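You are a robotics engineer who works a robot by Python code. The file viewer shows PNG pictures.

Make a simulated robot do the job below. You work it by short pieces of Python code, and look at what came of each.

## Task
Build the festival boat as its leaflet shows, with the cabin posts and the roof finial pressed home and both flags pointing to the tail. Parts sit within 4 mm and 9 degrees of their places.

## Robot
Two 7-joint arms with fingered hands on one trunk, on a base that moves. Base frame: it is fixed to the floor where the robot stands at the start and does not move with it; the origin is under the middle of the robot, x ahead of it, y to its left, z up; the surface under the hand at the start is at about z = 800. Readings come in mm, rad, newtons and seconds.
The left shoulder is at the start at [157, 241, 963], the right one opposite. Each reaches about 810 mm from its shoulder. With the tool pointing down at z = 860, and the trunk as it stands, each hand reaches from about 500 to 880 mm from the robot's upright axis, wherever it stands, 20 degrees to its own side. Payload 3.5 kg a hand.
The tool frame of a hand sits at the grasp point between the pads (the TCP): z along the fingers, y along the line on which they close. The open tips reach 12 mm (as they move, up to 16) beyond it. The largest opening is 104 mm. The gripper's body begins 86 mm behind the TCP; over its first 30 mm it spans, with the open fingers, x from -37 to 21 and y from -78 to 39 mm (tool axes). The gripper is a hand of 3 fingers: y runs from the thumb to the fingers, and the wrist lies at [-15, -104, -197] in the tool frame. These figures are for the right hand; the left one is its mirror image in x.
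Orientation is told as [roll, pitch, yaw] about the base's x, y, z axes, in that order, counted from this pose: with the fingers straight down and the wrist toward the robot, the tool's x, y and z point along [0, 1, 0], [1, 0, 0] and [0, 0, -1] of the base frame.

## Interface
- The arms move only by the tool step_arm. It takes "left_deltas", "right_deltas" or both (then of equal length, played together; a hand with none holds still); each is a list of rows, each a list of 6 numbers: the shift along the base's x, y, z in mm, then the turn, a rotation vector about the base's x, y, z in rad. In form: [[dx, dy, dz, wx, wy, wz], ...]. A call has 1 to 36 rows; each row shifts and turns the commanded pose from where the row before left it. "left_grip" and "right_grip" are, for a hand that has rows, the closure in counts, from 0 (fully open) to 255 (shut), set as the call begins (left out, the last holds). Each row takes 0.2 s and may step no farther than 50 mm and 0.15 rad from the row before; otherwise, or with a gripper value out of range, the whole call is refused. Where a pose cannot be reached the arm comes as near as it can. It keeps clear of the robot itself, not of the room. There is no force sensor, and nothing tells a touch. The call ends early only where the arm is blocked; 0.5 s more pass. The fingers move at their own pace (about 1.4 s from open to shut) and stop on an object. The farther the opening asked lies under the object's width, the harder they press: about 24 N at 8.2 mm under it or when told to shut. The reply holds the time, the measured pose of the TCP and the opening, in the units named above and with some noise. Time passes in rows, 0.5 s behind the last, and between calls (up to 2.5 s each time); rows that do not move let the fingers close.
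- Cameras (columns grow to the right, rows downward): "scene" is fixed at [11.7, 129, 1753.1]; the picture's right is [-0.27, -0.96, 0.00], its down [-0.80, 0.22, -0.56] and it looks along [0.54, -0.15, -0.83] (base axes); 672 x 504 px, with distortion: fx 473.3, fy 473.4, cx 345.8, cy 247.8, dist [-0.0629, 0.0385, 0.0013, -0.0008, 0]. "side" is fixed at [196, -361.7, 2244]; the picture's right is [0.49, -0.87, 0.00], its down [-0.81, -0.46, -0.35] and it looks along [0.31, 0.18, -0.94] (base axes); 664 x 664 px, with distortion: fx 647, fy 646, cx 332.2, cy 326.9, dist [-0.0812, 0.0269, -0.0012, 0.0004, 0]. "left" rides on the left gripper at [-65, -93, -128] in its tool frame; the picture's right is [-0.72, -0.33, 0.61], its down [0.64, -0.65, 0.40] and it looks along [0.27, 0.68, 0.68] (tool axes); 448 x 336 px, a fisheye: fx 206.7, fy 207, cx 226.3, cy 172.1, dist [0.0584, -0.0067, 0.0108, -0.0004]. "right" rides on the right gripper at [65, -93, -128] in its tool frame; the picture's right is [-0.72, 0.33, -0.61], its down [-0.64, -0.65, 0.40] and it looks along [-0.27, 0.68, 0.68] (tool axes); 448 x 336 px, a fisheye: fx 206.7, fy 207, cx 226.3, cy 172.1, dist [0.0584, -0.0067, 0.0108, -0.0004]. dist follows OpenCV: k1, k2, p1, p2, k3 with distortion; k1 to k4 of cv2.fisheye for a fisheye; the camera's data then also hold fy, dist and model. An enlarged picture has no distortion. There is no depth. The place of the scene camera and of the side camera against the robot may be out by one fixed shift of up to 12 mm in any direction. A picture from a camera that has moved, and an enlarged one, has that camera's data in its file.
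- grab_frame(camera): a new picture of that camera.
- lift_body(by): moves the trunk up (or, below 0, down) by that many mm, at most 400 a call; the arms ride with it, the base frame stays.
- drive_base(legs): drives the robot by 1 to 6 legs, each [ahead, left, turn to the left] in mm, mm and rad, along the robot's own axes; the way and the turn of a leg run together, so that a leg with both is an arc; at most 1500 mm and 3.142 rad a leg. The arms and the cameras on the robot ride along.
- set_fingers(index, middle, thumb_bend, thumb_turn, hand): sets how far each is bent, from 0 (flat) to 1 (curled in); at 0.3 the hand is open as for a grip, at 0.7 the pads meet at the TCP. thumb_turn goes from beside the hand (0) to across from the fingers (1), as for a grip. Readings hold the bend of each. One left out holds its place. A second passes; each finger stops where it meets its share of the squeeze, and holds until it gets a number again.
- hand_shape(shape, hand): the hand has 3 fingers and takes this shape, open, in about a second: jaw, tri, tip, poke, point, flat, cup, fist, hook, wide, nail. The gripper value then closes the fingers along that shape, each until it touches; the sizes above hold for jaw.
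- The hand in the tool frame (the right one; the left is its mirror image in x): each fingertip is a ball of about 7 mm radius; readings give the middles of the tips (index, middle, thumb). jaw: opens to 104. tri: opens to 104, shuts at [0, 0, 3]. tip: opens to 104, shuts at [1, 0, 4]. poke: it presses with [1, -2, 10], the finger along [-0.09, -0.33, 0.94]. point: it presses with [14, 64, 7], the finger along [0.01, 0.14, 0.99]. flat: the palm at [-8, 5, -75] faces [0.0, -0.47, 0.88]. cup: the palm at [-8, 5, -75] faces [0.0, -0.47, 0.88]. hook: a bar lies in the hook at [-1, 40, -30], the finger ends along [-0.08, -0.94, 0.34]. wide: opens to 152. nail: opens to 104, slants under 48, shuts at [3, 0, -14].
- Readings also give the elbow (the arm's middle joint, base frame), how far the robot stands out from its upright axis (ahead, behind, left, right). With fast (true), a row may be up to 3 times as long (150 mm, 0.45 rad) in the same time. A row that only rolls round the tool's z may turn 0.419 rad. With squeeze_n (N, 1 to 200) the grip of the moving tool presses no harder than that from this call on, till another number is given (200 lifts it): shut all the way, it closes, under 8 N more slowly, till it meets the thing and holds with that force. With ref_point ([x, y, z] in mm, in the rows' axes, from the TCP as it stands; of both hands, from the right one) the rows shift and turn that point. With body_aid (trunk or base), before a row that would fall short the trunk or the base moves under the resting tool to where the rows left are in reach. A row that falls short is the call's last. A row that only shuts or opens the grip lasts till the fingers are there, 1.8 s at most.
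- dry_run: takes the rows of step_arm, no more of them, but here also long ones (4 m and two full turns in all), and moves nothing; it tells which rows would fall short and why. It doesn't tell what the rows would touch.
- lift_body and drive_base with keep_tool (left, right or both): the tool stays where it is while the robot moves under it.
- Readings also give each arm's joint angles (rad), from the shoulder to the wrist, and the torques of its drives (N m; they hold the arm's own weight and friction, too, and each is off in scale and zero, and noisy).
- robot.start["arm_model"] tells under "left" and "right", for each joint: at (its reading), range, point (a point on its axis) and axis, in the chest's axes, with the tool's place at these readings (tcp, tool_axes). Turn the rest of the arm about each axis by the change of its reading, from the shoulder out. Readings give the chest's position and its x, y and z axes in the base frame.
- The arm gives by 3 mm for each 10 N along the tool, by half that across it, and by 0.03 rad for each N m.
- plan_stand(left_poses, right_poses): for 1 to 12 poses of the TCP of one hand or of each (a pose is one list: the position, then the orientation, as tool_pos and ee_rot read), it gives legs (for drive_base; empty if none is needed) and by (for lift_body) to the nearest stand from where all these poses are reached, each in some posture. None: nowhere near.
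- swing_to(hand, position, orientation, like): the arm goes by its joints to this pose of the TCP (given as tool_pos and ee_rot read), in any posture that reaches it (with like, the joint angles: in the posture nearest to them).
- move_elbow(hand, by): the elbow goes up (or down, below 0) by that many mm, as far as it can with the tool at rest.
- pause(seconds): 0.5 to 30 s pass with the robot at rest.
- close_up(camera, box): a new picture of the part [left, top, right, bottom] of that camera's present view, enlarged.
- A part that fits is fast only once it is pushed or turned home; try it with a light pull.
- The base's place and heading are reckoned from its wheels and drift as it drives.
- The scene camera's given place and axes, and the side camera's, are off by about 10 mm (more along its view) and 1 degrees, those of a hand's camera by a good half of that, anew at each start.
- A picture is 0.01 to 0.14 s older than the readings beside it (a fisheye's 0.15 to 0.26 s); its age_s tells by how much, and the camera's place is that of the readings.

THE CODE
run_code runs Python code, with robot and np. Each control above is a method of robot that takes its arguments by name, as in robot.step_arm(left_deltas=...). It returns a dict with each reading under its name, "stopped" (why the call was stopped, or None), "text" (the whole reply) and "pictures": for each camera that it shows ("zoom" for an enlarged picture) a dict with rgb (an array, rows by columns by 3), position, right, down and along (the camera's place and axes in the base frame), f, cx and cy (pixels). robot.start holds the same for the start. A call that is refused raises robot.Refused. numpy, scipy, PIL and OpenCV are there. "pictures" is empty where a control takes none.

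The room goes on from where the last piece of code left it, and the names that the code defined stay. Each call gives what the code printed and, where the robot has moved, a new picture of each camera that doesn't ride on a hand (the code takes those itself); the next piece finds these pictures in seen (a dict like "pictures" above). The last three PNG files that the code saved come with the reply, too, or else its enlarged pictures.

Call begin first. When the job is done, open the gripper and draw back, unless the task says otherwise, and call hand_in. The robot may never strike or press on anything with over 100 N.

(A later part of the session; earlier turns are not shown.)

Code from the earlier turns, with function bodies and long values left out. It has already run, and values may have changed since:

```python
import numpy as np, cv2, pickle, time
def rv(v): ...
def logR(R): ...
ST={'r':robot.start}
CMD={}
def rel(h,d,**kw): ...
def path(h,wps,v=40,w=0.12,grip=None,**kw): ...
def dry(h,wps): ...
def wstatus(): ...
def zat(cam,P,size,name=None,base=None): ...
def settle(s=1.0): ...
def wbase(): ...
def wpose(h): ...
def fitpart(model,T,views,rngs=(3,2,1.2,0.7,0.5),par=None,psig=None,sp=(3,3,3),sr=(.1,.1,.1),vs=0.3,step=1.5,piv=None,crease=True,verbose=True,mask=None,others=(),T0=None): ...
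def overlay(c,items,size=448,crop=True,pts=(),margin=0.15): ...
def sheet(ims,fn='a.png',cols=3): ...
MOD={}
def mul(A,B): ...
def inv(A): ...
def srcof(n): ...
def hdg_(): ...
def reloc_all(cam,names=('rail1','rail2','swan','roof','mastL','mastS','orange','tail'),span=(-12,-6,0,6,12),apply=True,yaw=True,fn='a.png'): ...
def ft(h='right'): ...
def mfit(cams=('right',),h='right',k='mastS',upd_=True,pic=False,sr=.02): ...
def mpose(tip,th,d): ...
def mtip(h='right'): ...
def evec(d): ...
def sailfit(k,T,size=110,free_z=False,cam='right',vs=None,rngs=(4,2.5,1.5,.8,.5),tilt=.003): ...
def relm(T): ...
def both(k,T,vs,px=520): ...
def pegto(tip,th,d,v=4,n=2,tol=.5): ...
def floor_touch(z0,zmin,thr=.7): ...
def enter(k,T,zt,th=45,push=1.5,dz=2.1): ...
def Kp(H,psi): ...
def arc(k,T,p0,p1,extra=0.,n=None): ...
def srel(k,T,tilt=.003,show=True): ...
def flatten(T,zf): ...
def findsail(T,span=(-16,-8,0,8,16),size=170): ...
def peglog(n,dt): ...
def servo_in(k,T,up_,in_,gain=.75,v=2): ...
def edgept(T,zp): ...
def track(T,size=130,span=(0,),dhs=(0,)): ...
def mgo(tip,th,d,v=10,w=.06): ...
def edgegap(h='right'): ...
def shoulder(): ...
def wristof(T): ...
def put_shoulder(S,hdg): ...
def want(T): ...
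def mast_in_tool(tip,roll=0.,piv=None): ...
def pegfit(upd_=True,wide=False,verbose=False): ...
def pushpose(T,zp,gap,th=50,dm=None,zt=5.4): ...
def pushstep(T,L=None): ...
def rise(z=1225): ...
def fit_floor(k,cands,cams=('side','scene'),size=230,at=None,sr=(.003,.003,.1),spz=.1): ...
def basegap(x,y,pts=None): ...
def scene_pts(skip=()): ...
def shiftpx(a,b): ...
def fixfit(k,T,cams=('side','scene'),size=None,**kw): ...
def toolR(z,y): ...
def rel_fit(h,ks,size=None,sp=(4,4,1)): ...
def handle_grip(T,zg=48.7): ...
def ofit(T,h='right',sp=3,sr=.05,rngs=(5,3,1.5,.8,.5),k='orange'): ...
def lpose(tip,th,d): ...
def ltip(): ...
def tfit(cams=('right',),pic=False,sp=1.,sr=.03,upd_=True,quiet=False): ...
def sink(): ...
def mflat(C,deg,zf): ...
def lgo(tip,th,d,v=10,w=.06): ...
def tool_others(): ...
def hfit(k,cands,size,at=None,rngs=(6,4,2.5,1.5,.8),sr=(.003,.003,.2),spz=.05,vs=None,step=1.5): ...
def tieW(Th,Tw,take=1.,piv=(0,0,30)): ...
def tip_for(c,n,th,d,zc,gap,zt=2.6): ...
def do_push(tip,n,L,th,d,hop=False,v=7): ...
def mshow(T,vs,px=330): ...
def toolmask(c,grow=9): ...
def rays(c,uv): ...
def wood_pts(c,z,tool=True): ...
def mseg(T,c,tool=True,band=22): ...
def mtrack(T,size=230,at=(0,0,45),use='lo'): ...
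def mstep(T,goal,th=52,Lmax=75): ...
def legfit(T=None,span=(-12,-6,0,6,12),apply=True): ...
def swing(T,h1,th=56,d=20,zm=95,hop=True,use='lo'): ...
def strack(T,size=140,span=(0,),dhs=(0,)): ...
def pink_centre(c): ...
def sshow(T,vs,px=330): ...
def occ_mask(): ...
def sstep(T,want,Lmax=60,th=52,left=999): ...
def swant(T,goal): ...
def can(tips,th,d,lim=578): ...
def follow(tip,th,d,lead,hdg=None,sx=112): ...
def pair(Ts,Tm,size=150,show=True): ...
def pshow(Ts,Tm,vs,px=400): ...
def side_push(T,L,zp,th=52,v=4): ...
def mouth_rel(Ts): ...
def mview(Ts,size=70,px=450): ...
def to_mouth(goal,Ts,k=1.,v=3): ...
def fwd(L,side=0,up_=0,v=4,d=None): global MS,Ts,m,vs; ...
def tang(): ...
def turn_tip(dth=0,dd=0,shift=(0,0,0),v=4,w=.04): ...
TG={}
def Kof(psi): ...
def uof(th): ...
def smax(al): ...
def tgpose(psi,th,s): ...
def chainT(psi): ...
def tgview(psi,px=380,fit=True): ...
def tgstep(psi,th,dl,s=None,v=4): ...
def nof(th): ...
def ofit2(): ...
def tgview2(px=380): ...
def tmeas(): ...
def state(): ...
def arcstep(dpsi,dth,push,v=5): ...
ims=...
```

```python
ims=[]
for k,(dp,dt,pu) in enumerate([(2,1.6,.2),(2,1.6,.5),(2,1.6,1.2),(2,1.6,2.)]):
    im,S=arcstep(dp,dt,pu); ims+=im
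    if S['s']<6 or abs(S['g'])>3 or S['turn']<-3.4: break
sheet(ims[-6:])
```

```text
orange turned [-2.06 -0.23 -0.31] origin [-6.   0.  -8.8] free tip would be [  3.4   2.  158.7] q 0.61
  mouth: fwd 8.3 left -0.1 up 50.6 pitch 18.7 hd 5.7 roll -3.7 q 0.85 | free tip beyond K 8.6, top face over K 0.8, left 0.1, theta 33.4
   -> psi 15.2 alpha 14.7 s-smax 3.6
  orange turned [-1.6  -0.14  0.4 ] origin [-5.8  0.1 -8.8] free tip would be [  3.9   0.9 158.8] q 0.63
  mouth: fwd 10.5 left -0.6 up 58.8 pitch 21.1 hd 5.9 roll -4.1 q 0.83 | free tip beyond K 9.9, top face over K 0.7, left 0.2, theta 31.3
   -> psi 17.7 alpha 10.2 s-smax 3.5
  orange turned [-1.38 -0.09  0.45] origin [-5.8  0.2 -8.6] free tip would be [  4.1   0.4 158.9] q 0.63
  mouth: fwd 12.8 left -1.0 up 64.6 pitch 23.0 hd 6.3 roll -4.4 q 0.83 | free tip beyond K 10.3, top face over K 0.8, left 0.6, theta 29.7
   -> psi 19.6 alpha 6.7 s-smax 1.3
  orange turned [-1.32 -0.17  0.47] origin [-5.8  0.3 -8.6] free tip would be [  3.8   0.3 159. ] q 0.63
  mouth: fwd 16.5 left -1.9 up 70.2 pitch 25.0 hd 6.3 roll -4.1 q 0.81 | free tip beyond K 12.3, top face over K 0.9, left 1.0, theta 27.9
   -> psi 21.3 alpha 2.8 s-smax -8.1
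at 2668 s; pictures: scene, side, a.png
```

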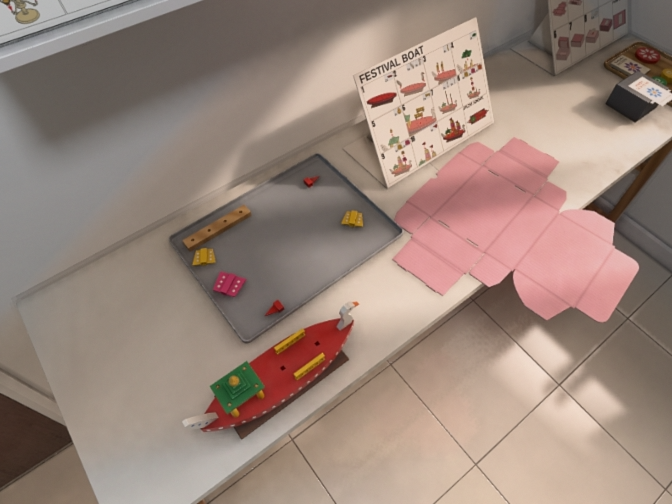

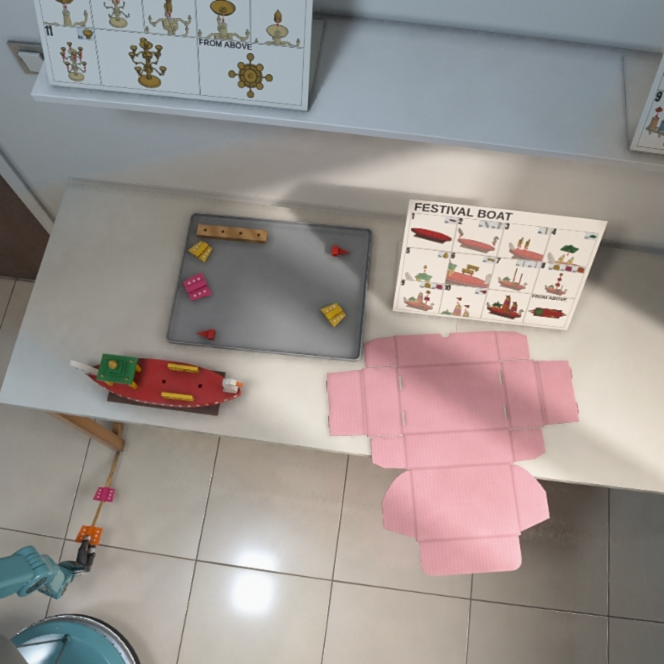

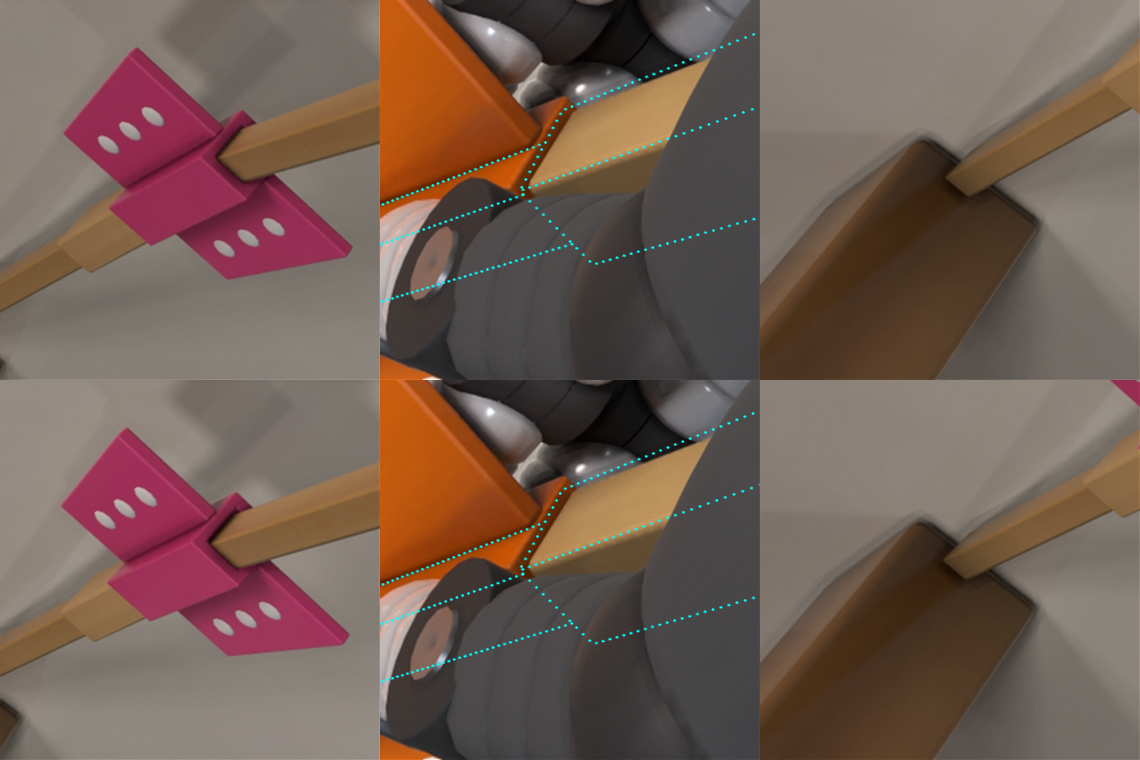

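```python
ims=[]
for k,(dp,dt,pu) in enumerate([(1.0,.8,4),(0.2,.2,8),(0,0,7)]):
    im,S=arcstep(dp,dt,pu); ims+=im
    if S['s']<6 or abs(S['g'])>3 or S['turn']<-3.4: break
sheet(ims[-6:])
```

```text
orange turned [-1.31 -0.1   0.47] origin [-5.8  0.3 -8.6] free tip would be [  4.    0.2 159. ] q 0.64
  mouth: fwd 16.8 left -2.0 up 73.1 pitch 25.9 hd 6.5 roll -4.2 q 0.81 | free tip beyond K 16.3, top face over K 0.9, left 1.0, theta 27.2
   -> psi 22.3 alpha 1.3 s-smax -13.7
  orange turned [-1.09  0.   -0.18] origin [-6.1  0.5 -8.5] free tip would be [  4.1  -0.3 159.1] q 0.64
  mouth: fwd 18.0 left -1.6 up 75.3 pitch 26.5 hd 6.4 roll -3.9 q 0.81 | free tip beyond K 24.8, top face over K 0.7, left 1.1, theta 26.6
   -> psi 22.9 alpha 0.1 s-smax -5.2
  orange turned [-1.04 -0.01 -0.21] origin [-6.1  0.5 -8.5] free tip would be [  4.   -0.5 159.1] q 0.65
  mouth: fwd 17.8 left -1.6 up 74.9 pitch 26.4 hd 6.1 roll -3.7 q 0.81 | free tip beyond K 31.4, top face over K 0.6, left 1.1, theta 26.6
   -> psi 22.8 alpha 0.2 s-smax 1.4
at 2672 s; pictures: scene, side, a.png
```

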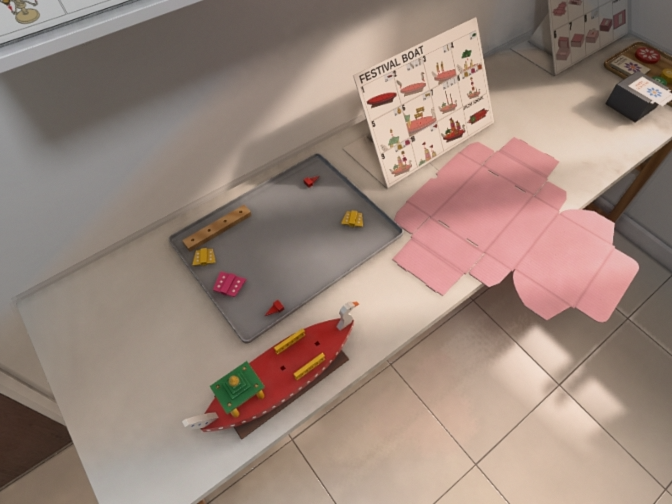

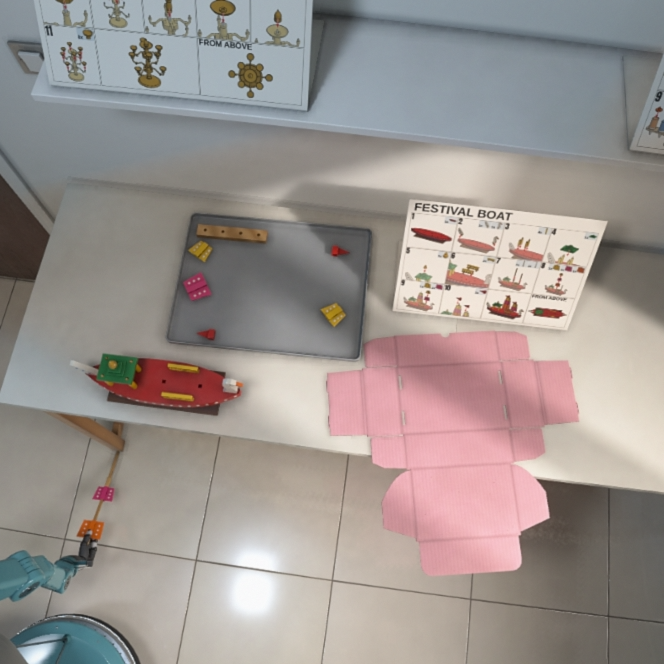

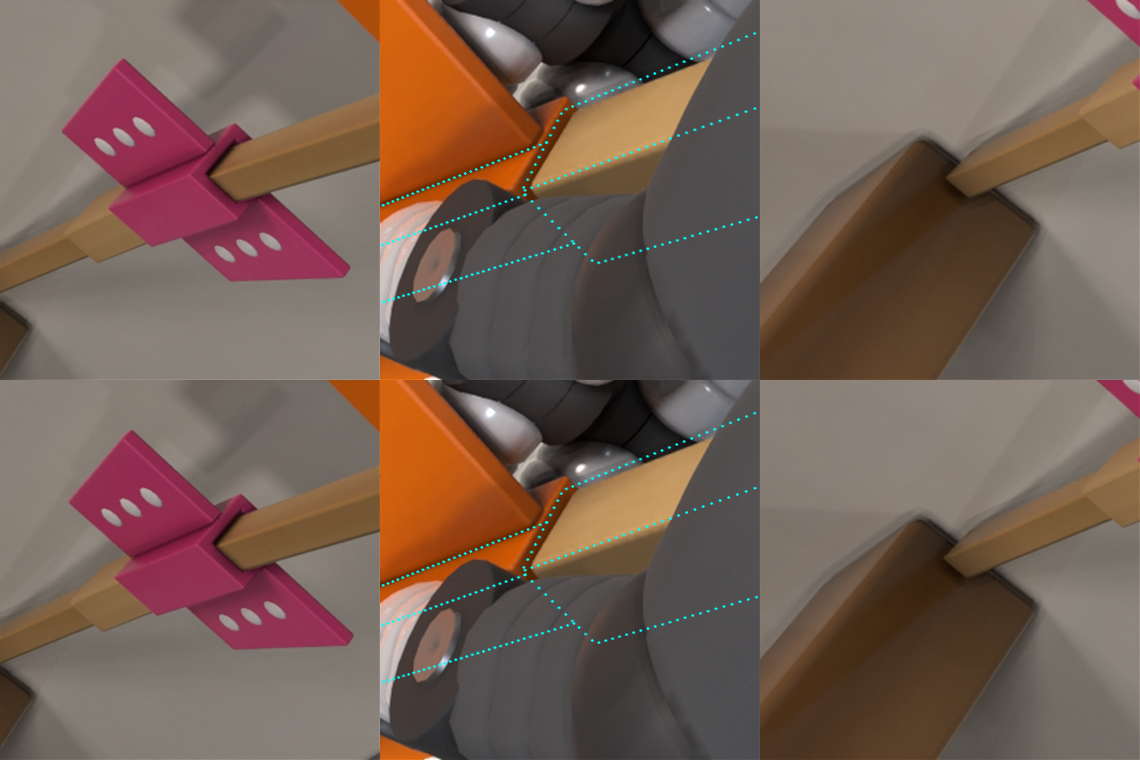

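```python
S=state(); Pm,Rm=wpose('right'); print(Pm.round(1),wristof((Pm,Rm)).round(0),shoulder().round(0),wbase())
# chain in the hand's frame when it hangs free: sag added joint by joint
Tfree=TG['free'][1]
def chain_in_hand(grip=3.7,a1=2.3,a2=3.6,s=29.5):
    Q=lambda d: rv([-np.radians(d),0,0]); piv=np.array([0,0,4.])
    R=Q(grip)@Tfree[1]; P=piv+Q(grip)@(Tfree[0]-piv); tp=P+202.6*R[:,2]+np.array([0,.8,0])
    R1=Q(a1)@R; Ps=tp-R1[:,2]*s; R2=Q(a2)@R1; Pm_=Ps+R1[:,2]*49.8
    return (P,R),(Ps,R1),(Pm_,R2),Pm_+142.7*R2[:,2]
now=chain_in_hand(1.04,-.2,-3.6); F0=Pm+Rm@now[3]; print('foot by model',F0.round(1),'sail',(Pm+Rm@now[1][0]).round(1),TG['Ts'][0].round(1))
thh=np.degrees(np.arcsin(-Rm[2,2])); print('hand pitch',thh)
def lift_pose(dth,zf,back=0,ch=None):
    R=rv(TG['a']*np.radians(-dth))@TG['R1']; f=(ch or chain_in_hand())[3]; return TG['F0']+np.array([0,0,zf])-TG['e']*back-R@f,R
TG['R1']=Rm.copy(); TG['F0']=F0; TG['off']=(CMD['right'][0]-Pm,CMD['right'][1]@Rm.T)
for dth,zf in [(2,0),(3,0),(4,10),(8,45),(14,100),(20,155),(26,210),(32,270),(38,330),(45,400),(55,500)]:
    T=lift_pose(dth,zf); W=wristof(T); print(dth,zf,T[0].round(0),W.round(0),round(np.linalg.norm(W[:2]-wbase()[:2])),round(np.linalg.norm(W-shoulder())),dry('right',[T])[:130].replace('\n',' '))
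```

```text
[ 19.1 351.3 142.6] [-111.  349.  325.] [-151.  366.  900.] [-447.37  292.93    1.17]
foot by model [308.7 384.2   6.3] sail [133.3 367.3  83.7] [131.6 366.6  83.9]
hand pitch 26.958704126200022
2 0 [ 32. 355. 168.] [-104.  353.  345.] 348 557 every row is in reach right fingertips at the last pose, as now bent (base frame): [[-129.0, 348.0, 160.0], [-139.0, 362.0, 157.0]
3 0 [ 29. 355. 163.] [-110.  352.  338.] 342 564 every row is in reach right fingertips at the last pose, as now bent (base frame): [[-131.0, 347.0, 155.0], [-141.0, 360.0, 152.0]
4 10 [ 27. 355. 168.] [-116.  352.  340.] 337 561 every row is in reach right fingertips at the last pose, as now bent (base frame): [[-133.0, 345.0, 160.0], [-143.0, 359.0, 157.0]
8 45 [ 17. 354. 183.] [-137.  350.  345.] 315 556 every row is in reach right fingertips at the last pose, as now bent (base frame): [[-141.0, 341.0, 175.0], [-151.0, 354.0, 172.0]
14 100 [  5. 353. 206.] [-165.  347.  351.] 287 549 every row is in reach right fingertips at the last pose, as now bent (base frame): [[-151.0, 335.0, 199.0], [-160.0, 349.0, 196.0]
20 155 [ -4. 352. 229.] [-188.  345.  355.] 264 547 every row is in reach right fingertips at the last pose, as now bent (base frame): [[-158.0, 331.0, 222.0], [-167.0, 345.0, 218.0]
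26 210 [ -9. 351. 251.] [-206.  343.  357.] 247 546 every row is in reach right fingertips at the last pose, as now bent (base frame): [[-162.0, 328.0, 244.0], [-170.0, 343.0, 240.0]
32 270 [-11. 351. 277.] [-218.  342.  363.] 235 542 every row is in reach right fingertips at the last pose, as now bent (base frame): [[-162.0, 328.0, 271.0], [-171.0, 342.0, 267.0]
38 330 [-10. 351. 303.] [-224.  342.  367.] 229 539 every row is in reach right fingertips at the last pose, as now bent (base frame): [[-160.0, 329.0, 298.0], [-169.0, 344.0, 294.0]
45 400 [ -3. 352. 335.] [-223.  342.  372.] 229 534 every row is in reach right fingertips at the last pose, as now bent (base frame): [[-154.0, 333.0, 330.0], [-162.0, 348.0, 327.0]
55 500 [ 14. 354. 381.] [-209.  343.  379.] 243 525 every row is in reach right fingertips at the last pose, as now bent (base frame): [[-139.0, 342.0, 378.0], [-146.0, 357.0, 375.0]
at 2672 s; pictures: scene, side
```

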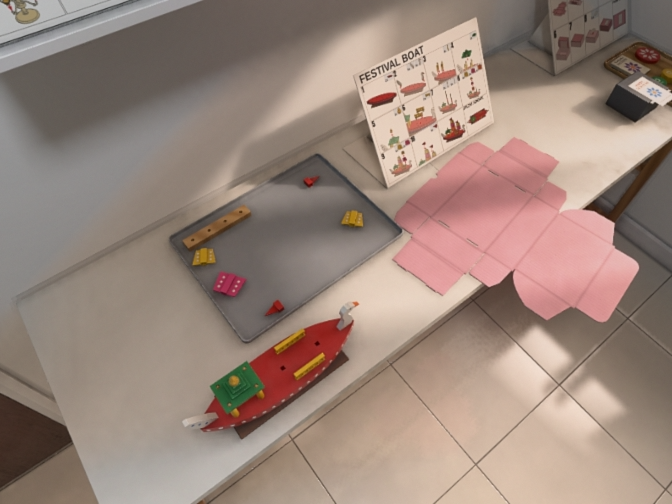

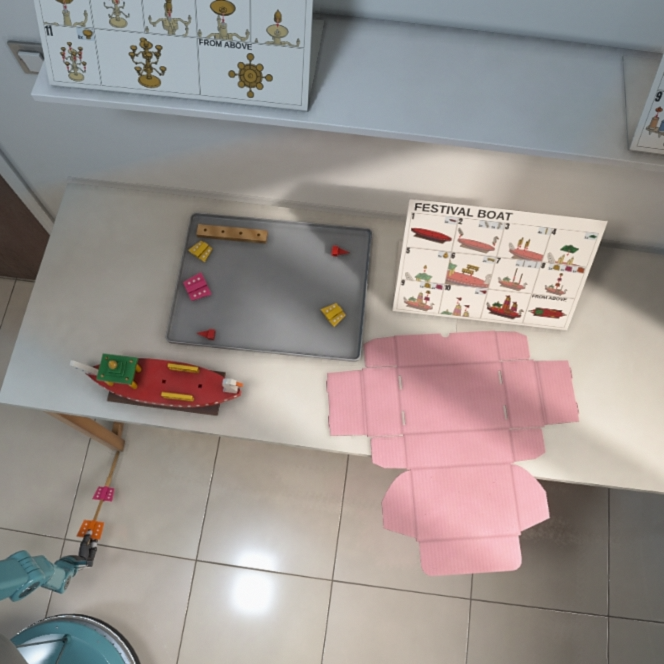

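```python
def lcmd(T): return (T[0]+TG['off'][0],TG['off'][1]@T[1])
def cview(ch,px=380,pr=True):
    "fit the sail and the short mast as they hang on the tool"
    To,T=ofit2(); W=wpose('right'); Ts_=mul(W,ch[1]); Tm_=mul(W,ch[2]); mk=occ_mask()
    v=zat('right',Ts_[0]+18*Ts_[1][:,2],70); v2=zat('right',T[0]+36*T[1][:,2],24); v3=zat('right',Tm_[0]+80*Tm_[1][:,2],90); best=None
    tpn=T[0]+202.6*T[1][:,2]; Ts0=(tpn-29.5*Ts_[1][:,2]-.8*Ts_[1][:,0],Ts_[1])
    for d in (0,-4,4):
        T2,i=fitpart(MOD['pink2'],(Ts0[0]+Ts0[1][:,2]*d,Ts0[1]),[v],rngs=(4,2.5,1.5,.8,.5),sp=(4,4,4),sr=(.05,.05,.05),mask=mk,verbose=False,vs=.01,step=1.,others=[(MOD['mastL'],T)],piv=(0,0,0))
        if best is None or i['inl'][0]>best[1]['inl'][0]: best=(T2,i)
        if i['inl'][0]>.7*i['nvis'][0]: break
    T2,i=best; TG['Ts']=T2; best=None
    for da in (0,2,-2,-5):
        R=rv(-T2[1][:,1]*np.radians(3.6+da)*1)@T2[1]; R=R if R[2,2]<T2[1][2,2] or 3.6+da<0 else rv(T2[1][:,1]*np.radians(3.6+da))@T2[1]
        if 3.6+da<0 and R[2,2]<T2[1][2,2]: R=rv(T2[1][:,1]*np.radians(3.6+da))@T2[1]
        try: T3,i3=fitpart(MOD['mastS'],(T2[0]+49.8*T2[1][:,2],R),[v,v3],rngs=(3,1.5,.8,.5),sp=(.7,.7,.7),sr=(.03,.03,.03),mask=mk,verbose=False,vs=.01,step=1.,others=[(MOD['pink2'],T2)],piv=(0,0,0))
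        except Exception as e: continue
        if best is None or sum(i3['inl'])>sum(best[1]['inl']): best=(T3,i3)
    T3,i3=best; TG['Tm']=T3; f=T3[0]+142.7*T3[1][:,2]; pit=lambda T:np.degrees(np.arcsin(-T[1][2,2])); K=T2[0]+4.5*T2[1][:,0]
    print('  t %.1f pitch hand %.1f tool %.1f sail %.1f mast %.1f | depth %.1f peg out %.1f | foot'%(ST['r']['time_s'],pit(W),pit(T),pit(T2),pit(T3),(tpn-K)@T[1][:,2],(T3[0]-T2[0])@T2[1][:,2]-49.8),f.round(1),'q %.2f %.2f'%(i['inl'][0]/i['nvis'][0],sum(i3['inl'])/sum(i3['nvis'])),ft())
    TG['ch']=(mul(inv(W),T),mul(inv(W),T2),mul(inv(W),T3),W[1].T@(f-W[0]))
    return [overlay(v,[],px,crop=False),overlay(v2,[(MOD['mastL'],T)],px,crop=False),overlay(v3,[(MOD['mastS'],T3)],px,crop=False)]
ims=cview(now)
wps=[lcmd(lift_pose(d,0,0,chain_in_hand(*p))) for d,p in [(1.3,(1.04,-.2,0)),(2.7,(1.04,-.2,3.6)),(3.3,(1.2,2.3,3.6))]]
print(dry('right',wps)[:60]); path('right',wps,v=5,w=.03); settle(.5); ims+=cview(chain_in_hand(1.2,2.3,3.6))
sheet(ims)
```

```text
orange turned [-1.04 -0.01 -0.2 ] origin [-6.1  0.5 -8.5] free tip would be [  4.   -0.5 159.1] q 0.65
  t 2671.5 pitch hand 27.0 tool 26.6 sail 26.4 mast 24.1 | depth 31.0 peg out 0.1 | foot [305.5 386.    2.8] q 0.81 0.90 ([[10.5, 7.8, 4.0], [-7.9, 10.0, 5.0], [0.1, -12.4, 2.9]], 3.9)
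every row is in reach
right fingertips at the last pose, as 
  orange turned [-1.66 -0.02 -0.14] origin [-6.1  0.6 -8.2] free tip would be [  4.    1.4 159.3] q 0.64
  t 2672.9 pitch hand 23.7 tool 23.9 sail 26.4 mast 28.1 | depth 32.4 peg out -0.1 | foot [307.5 383.4   6.5] q 0.78 0.72 ([[10.5, 7.8, 4.0], [-7.9, 10.0, 5.0], [0.1, -12.4, 2.9]], 3.9)
at 2673 s; pictures: scene, side, a.png
```

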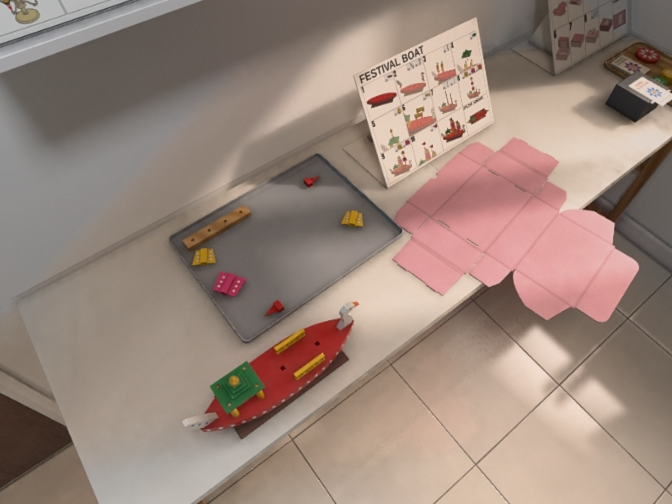

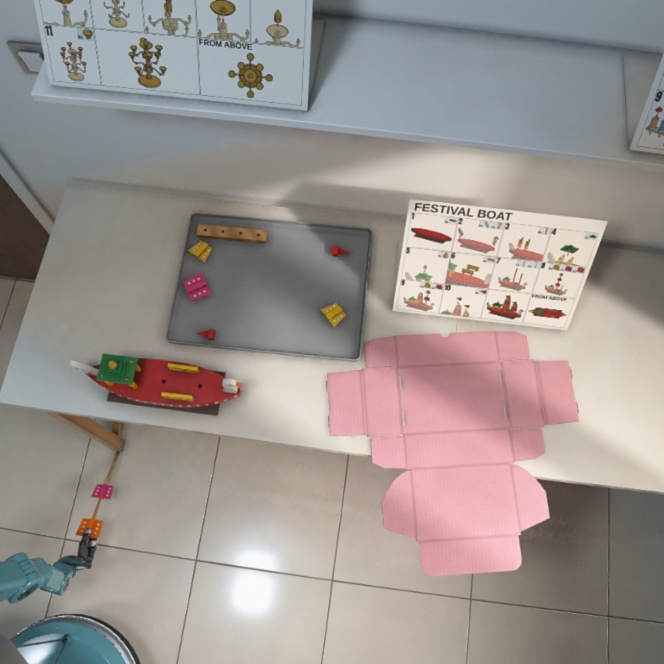

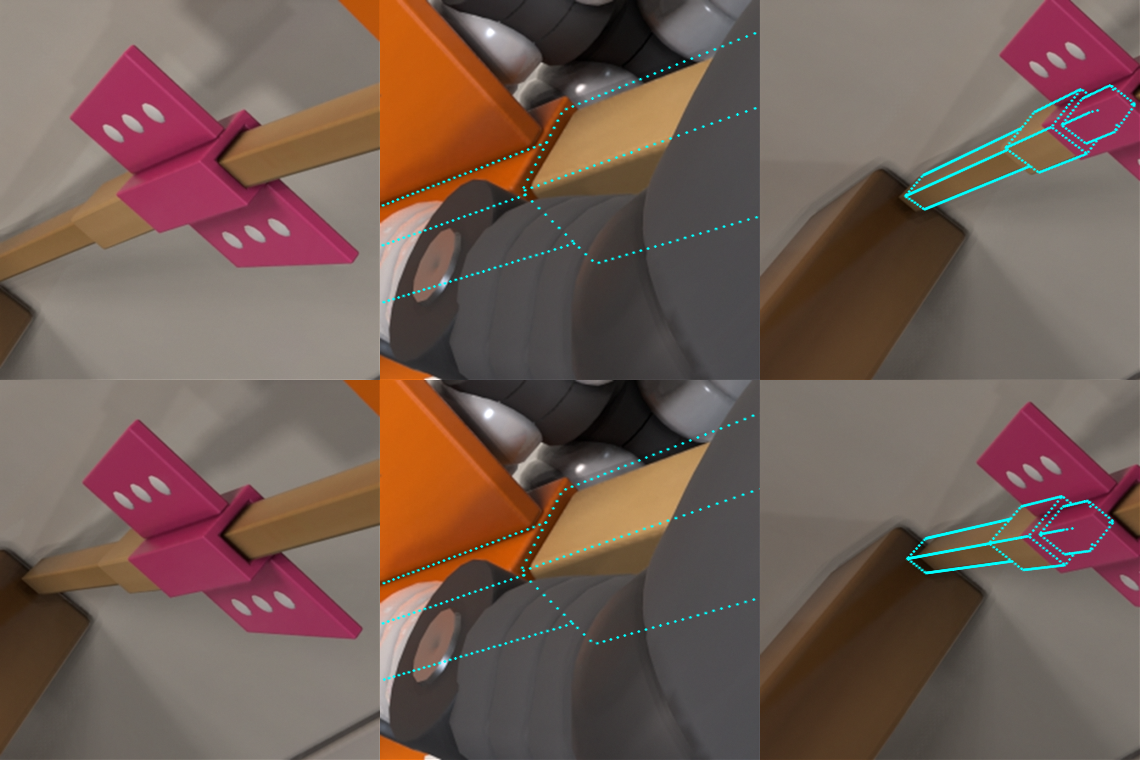

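```python
rel('right',[0,0,10],v=5); settle(.5); ims=cview(TG['ch'])
settle(2.0); ims+=cview(TG['ch'])
sheet(ims)
```

```text
orange turned [-2.17 -0.14  0.67] origin [-5.9  0.5 -8.1] free tip would be [  3.8   3.  159.5] q 0.65
  t 2674.1 pitch hand 23.7 tool 24.5 sail 27.0 mast 29.9 | depth 32.7 peg out 0.1 | foot [304.9 384.4  10.5] q 0.77 0.93 ([[10.5, 7.8, 4.0], [-7.9, 10.0, 5.0], [0.1, -12.4, 2.9]], 3.9)
  orange turned [-2.19 -0.11  0.7 ] origin [-5.9  0.5 -8. ] free tip would be [  3.9   3.1 159.5] q 0.65
  t 2676.2 pitch hand 23.7 tool 24.5 sail 27.1 mast 28.8 | depth 32.6 peg out -0.0 | foot [306.2 382.2  12.3] q 0.77 0.81 ([[10.5, 7.8, 4.0], [-7.9, 10.0, 5.0], [0.1, -12.4, 2.9]], 3.9)
at 2676 s; pictures: scene, side, a.png
```

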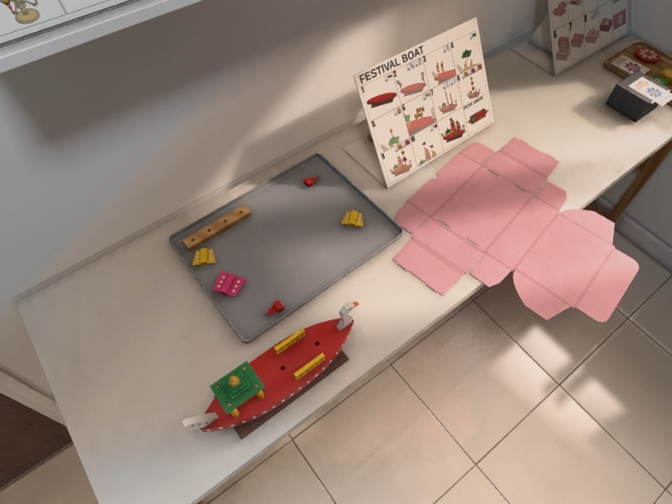

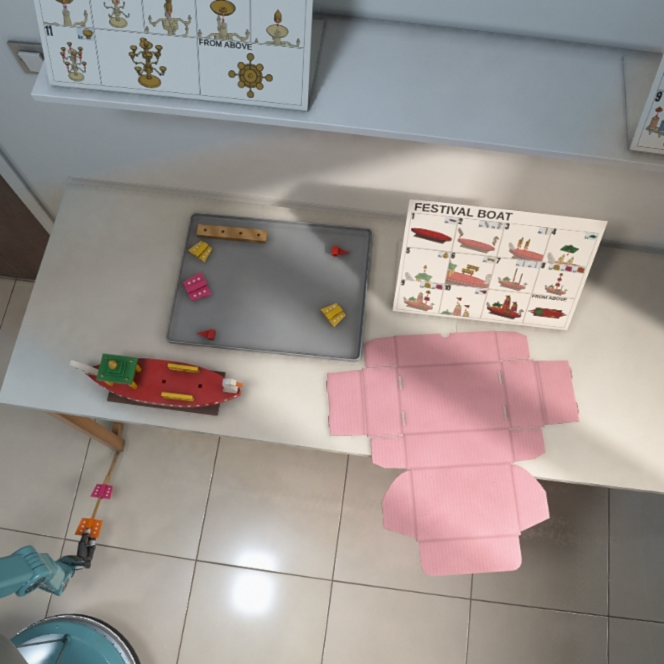

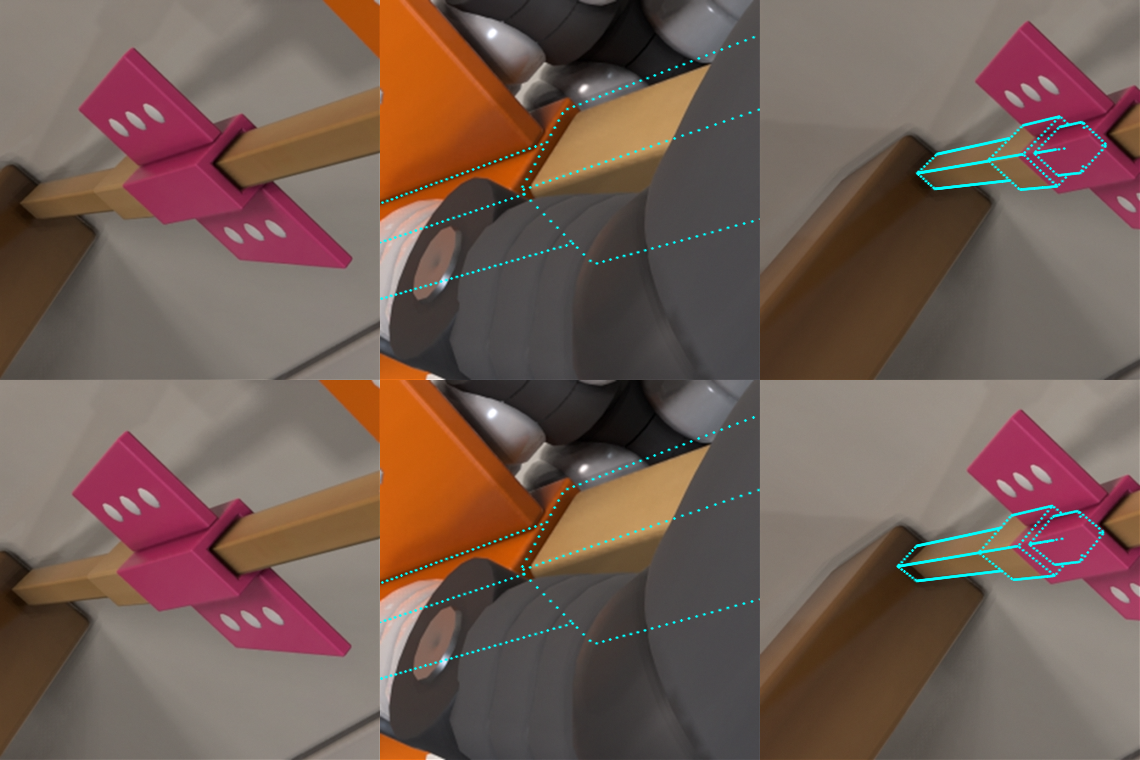

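```python
ch=chain_in_hand(2.2,2.6,2.9,32.); Pm,Rm=wpose('right'); print((Pm+Rm@ch[3]).round(1))
TG['R1']=Rm.copy(); TG['F0']=Pm+Rm@ch[3]; TG['off']=(CMD['right'][0]-Pm,CMD['right'][1]@Rm.T); TG['chm']=ch
wps=[lcmd(lift_pose(d,z,b,ch)) for d,z,b in [(1,14,1),(4,48,2),(8,90,3),(12,130,3),(17,180,3),(22,230,3)]]
t=dry('right',wps); print(t[:60]); assert 'every row' in t
path('right',wps,v=6,w=.02); settle(.5); ims=cview(TG['ch']); print(edgegap())
sheet(ims)
```

```text
[306.1 382.8  12. ]
every row is in reach
right fingertips at the last pose, as 
  orange turned [-3.18  0.32 -0.22] origin [-5.8 -0.2 -8.9] free tip would be [  5.3   5.  158.5] q 0.68
  t 2682.0 pitch hand 1.4 tool 3.1 sail 5.6 mast 6.7 | depth 32.3 peg out -0.2 | foot [302.  381.3 241.7] q 0.88 0.78 ([[10.5, 7.8, 4.0], [-7.9, 10.0, 5.0], [0.1, -12.4, 2.9]], 3.9)
(344, 345)
at 2682 s; pictures: scene, side, a.png
```

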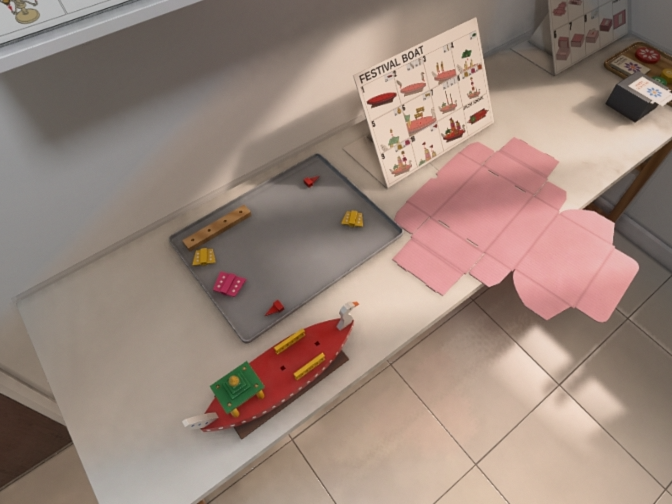

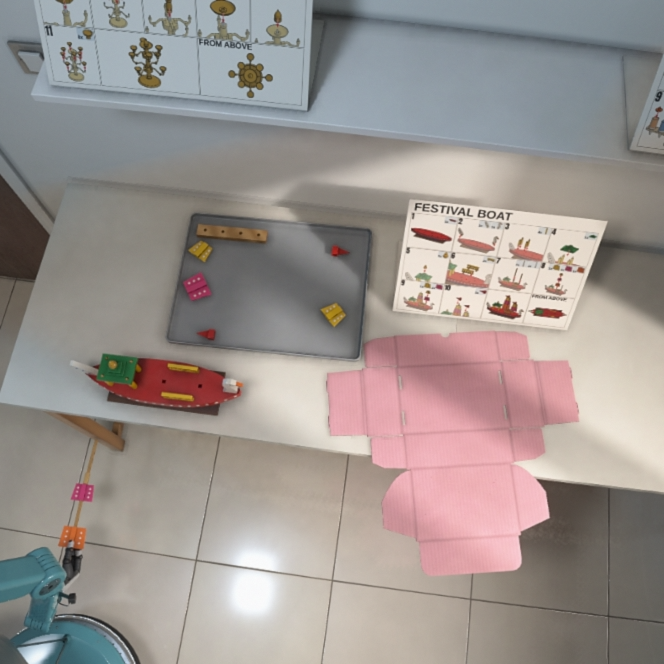

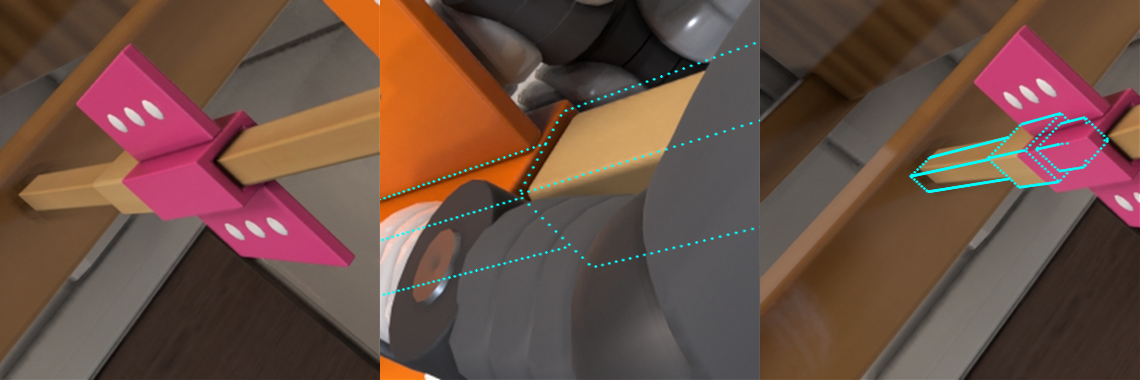

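```python
wps=[lcmd(lift_pose(d,z,b,ch)) for d,z,b in [(26,275,6),(30,320,12),(34,370,25)]]
t=dry('right',wps); print(t[:60]); assert 'every row' in t
path('right',wps,v=7,w=.02); settle(.5); ims=cview(TG['ch']); print(edgegap())
sheet(ims)
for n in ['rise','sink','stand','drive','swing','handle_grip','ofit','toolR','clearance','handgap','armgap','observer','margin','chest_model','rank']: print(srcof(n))
print(wstatus())
```

```text
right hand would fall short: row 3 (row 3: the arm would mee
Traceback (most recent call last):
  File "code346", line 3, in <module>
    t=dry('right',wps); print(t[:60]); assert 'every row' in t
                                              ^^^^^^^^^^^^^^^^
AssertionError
at 2682 s; pictures: scene, side
```

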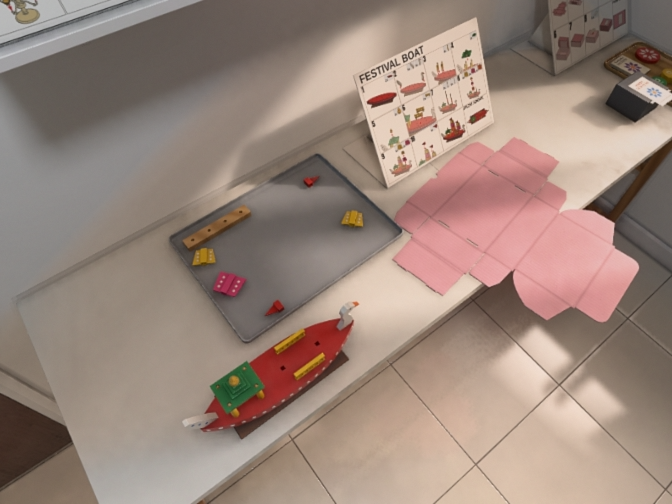

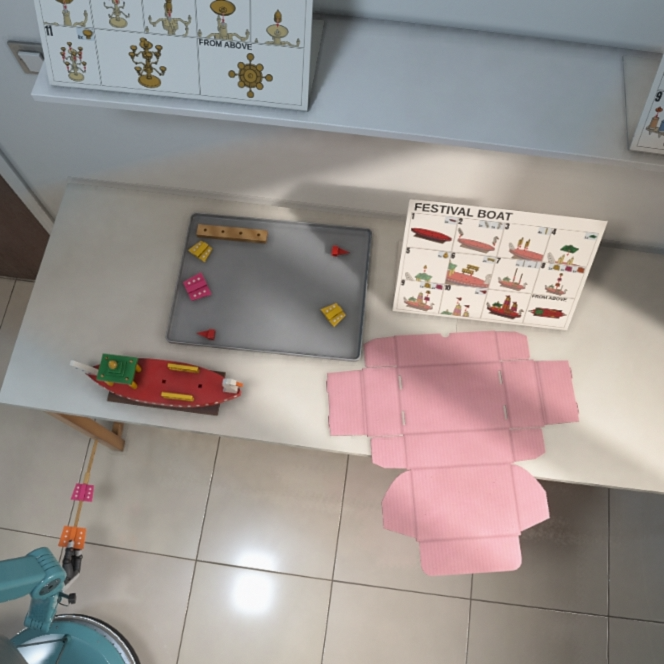

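```python
print(t[:400])
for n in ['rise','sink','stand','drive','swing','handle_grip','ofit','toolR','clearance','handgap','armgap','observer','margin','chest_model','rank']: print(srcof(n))
print(wstatus()); print(ST['r']['right_joint angles'], wpose('left'))
```

```text
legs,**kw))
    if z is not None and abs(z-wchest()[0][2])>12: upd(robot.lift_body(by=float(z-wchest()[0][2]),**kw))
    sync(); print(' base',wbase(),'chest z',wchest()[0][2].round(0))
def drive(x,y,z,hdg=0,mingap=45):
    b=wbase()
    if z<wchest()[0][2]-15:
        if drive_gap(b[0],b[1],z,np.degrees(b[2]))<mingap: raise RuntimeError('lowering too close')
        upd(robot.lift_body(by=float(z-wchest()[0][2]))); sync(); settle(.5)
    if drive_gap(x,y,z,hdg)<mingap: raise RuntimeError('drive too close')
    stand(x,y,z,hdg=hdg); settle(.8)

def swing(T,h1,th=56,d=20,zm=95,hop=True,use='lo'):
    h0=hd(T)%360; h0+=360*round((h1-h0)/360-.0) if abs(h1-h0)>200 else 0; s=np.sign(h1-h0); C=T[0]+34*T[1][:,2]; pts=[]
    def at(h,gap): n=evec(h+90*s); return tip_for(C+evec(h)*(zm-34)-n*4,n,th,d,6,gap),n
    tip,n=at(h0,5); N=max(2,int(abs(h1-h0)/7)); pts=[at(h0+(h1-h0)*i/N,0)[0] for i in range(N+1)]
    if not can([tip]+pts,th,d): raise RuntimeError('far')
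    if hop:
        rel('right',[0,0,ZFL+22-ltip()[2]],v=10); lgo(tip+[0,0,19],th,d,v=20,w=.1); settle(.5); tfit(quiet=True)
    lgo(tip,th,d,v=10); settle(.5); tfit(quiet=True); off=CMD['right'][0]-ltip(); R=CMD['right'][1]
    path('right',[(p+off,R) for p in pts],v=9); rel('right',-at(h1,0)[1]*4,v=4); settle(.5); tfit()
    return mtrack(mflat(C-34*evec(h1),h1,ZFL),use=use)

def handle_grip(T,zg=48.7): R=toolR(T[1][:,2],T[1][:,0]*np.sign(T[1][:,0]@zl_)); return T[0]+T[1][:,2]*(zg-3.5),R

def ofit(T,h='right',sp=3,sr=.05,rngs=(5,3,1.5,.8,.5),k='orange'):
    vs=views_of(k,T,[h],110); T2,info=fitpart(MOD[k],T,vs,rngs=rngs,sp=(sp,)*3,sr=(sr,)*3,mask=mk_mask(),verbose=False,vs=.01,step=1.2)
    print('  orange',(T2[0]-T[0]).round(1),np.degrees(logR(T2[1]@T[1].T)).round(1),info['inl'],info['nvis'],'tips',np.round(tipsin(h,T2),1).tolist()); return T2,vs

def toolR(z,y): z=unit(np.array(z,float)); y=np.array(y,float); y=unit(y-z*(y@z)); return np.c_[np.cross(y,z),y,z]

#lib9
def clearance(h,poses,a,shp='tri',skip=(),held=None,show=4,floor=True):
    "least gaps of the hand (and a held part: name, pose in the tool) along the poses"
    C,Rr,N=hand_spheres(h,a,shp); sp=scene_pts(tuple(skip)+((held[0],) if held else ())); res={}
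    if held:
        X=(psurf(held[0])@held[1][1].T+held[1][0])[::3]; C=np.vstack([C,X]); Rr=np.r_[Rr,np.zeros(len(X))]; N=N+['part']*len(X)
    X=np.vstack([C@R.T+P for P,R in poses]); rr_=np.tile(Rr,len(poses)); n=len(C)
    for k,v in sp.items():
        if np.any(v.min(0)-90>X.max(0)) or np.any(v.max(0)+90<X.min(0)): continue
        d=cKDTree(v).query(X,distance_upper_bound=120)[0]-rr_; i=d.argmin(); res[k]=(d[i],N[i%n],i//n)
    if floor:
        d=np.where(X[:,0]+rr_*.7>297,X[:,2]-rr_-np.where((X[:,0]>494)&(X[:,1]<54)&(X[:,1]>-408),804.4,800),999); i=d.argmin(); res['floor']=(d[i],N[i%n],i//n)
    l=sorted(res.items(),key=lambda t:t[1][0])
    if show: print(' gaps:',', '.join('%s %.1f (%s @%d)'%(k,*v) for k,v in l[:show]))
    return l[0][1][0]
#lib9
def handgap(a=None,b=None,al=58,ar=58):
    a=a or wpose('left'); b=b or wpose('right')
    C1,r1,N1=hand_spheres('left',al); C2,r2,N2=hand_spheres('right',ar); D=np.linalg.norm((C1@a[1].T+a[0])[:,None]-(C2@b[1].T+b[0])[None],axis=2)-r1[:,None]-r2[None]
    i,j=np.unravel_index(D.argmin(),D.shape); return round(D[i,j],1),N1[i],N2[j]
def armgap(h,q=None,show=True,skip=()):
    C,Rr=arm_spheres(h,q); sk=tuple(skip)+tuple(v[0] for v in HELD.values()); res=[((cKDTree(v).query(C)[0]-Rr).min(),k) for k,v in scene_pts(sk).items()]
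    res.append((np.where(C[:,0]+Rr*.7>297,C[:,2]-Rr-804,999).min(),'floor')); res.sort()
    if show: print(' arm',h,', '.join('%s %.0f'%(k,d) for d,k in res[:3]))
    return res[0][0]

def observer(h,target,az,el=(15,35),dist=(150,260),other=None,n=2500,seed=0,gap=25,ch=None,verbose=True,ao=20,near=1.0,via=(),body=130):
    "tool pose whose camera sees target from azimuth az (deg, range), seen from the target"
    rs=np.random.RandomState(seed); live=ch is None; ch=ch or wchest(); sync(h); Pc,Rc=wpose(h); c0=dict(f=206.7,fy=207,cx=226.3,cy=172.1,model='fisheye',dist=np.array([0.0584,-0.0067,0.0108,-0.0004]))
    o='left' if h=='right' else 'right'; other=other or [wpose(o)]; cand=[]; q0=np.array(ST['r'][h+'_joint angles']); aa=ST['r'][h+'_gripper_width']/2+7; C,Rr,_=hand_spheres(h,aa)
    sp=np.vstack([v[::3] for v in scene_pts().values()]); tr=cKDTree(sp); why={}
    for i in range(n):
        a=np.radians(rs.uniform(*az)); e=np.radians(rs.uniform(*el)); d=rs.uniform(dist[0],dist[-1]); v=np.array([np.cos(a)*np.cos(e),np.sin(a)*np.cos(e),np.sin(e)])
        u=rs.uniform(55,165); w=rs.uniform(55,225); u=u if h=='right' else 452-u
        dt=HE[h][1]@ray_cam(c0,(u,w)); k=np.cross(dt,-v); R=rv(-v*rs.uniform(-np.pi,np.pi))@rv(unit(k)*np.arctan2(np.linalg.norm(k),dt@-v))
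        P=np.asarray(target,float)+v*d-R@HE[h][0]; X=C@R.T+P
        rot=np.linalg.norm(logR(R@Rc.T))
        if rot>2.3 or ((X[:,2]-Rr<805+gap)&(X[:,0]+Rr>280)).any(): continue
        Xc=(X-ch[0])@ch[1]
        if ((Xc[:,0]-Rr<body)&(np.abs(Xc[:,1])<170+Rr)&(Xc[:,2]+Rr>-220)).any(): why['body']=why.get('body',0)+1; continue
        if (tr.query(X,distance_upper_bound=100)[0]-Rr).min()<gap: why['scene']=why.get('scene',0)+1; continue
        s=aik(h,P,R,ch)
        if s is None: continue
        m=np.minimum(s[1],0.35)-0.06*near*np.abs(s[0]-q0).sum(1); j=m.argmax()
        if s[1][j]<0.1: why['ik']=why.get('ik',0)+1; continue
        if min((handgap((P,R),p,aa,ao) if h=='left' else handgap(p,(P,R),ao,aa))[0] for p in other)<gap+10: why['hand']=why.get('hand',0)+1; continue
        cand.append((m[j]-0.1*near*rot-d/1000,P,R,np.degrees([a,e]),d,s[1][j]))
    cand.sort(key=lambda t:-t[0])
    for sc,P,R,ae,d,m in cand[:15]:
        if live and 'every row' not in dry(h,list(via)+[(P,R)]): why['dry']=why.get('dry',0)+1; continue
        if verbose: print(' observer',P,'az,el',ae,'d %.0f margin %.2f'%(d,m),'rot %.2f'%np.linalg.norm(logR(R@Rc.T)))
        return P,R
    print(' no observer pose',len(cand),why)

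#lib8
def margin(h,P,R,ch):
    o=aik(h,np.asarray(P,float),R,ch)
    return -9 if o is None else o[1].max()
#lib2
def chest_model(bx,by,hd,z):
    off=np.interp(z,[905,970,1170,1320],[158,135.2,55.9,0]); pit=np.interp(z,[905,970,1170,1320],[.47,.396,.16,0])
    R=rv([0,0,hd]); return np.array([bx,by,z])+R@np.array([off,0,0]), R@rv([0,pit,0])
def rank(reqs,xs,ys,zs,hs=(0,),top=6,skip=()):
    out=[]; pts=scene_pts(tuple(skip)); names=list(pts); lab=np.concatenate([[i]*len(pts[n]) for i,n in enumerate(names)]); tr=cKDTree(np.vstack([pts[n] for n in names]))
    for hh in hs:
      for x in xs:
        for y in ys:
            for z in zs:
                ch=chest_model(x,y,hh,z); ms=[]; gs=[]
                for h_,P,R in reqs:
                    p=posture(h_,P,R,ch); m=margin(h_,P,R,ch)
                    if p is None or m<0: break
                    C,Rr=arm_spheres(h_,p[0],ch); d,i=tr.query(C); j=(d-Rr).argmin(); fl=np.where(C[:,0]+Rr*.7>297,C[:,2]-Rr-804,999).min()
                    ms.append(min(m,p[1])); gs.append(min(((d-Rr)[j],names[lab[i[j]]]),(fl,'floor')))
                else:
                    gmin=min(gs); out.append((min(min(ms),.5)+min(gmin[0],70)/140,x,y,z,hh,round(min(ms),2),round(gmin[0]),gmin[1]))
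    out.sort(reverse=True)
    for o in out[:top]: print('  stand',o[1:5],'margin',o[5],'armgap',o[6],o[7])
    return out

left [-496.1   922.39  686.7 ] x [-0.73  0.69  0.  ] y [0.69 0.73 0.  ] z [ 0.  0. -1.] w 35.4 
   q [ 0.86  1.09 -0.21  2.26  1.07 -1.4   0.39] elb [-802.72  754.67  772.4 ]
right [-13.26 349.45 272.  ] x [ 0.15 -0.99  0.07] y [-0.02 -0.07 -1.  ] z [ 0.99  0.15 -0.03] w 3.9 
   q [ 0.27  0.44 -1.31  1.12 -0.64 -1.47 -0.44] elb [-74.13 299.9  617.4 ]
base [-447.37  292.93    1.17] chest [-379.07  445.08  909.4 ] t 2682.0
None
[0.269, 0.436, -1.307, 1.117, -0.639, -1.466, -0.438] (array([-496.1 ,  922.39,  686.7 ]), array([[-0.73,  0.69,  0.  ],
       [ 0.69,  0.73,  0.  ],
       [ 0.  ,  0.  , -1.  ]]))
at 2682 s; pictures: none, as the robot has not moved
```

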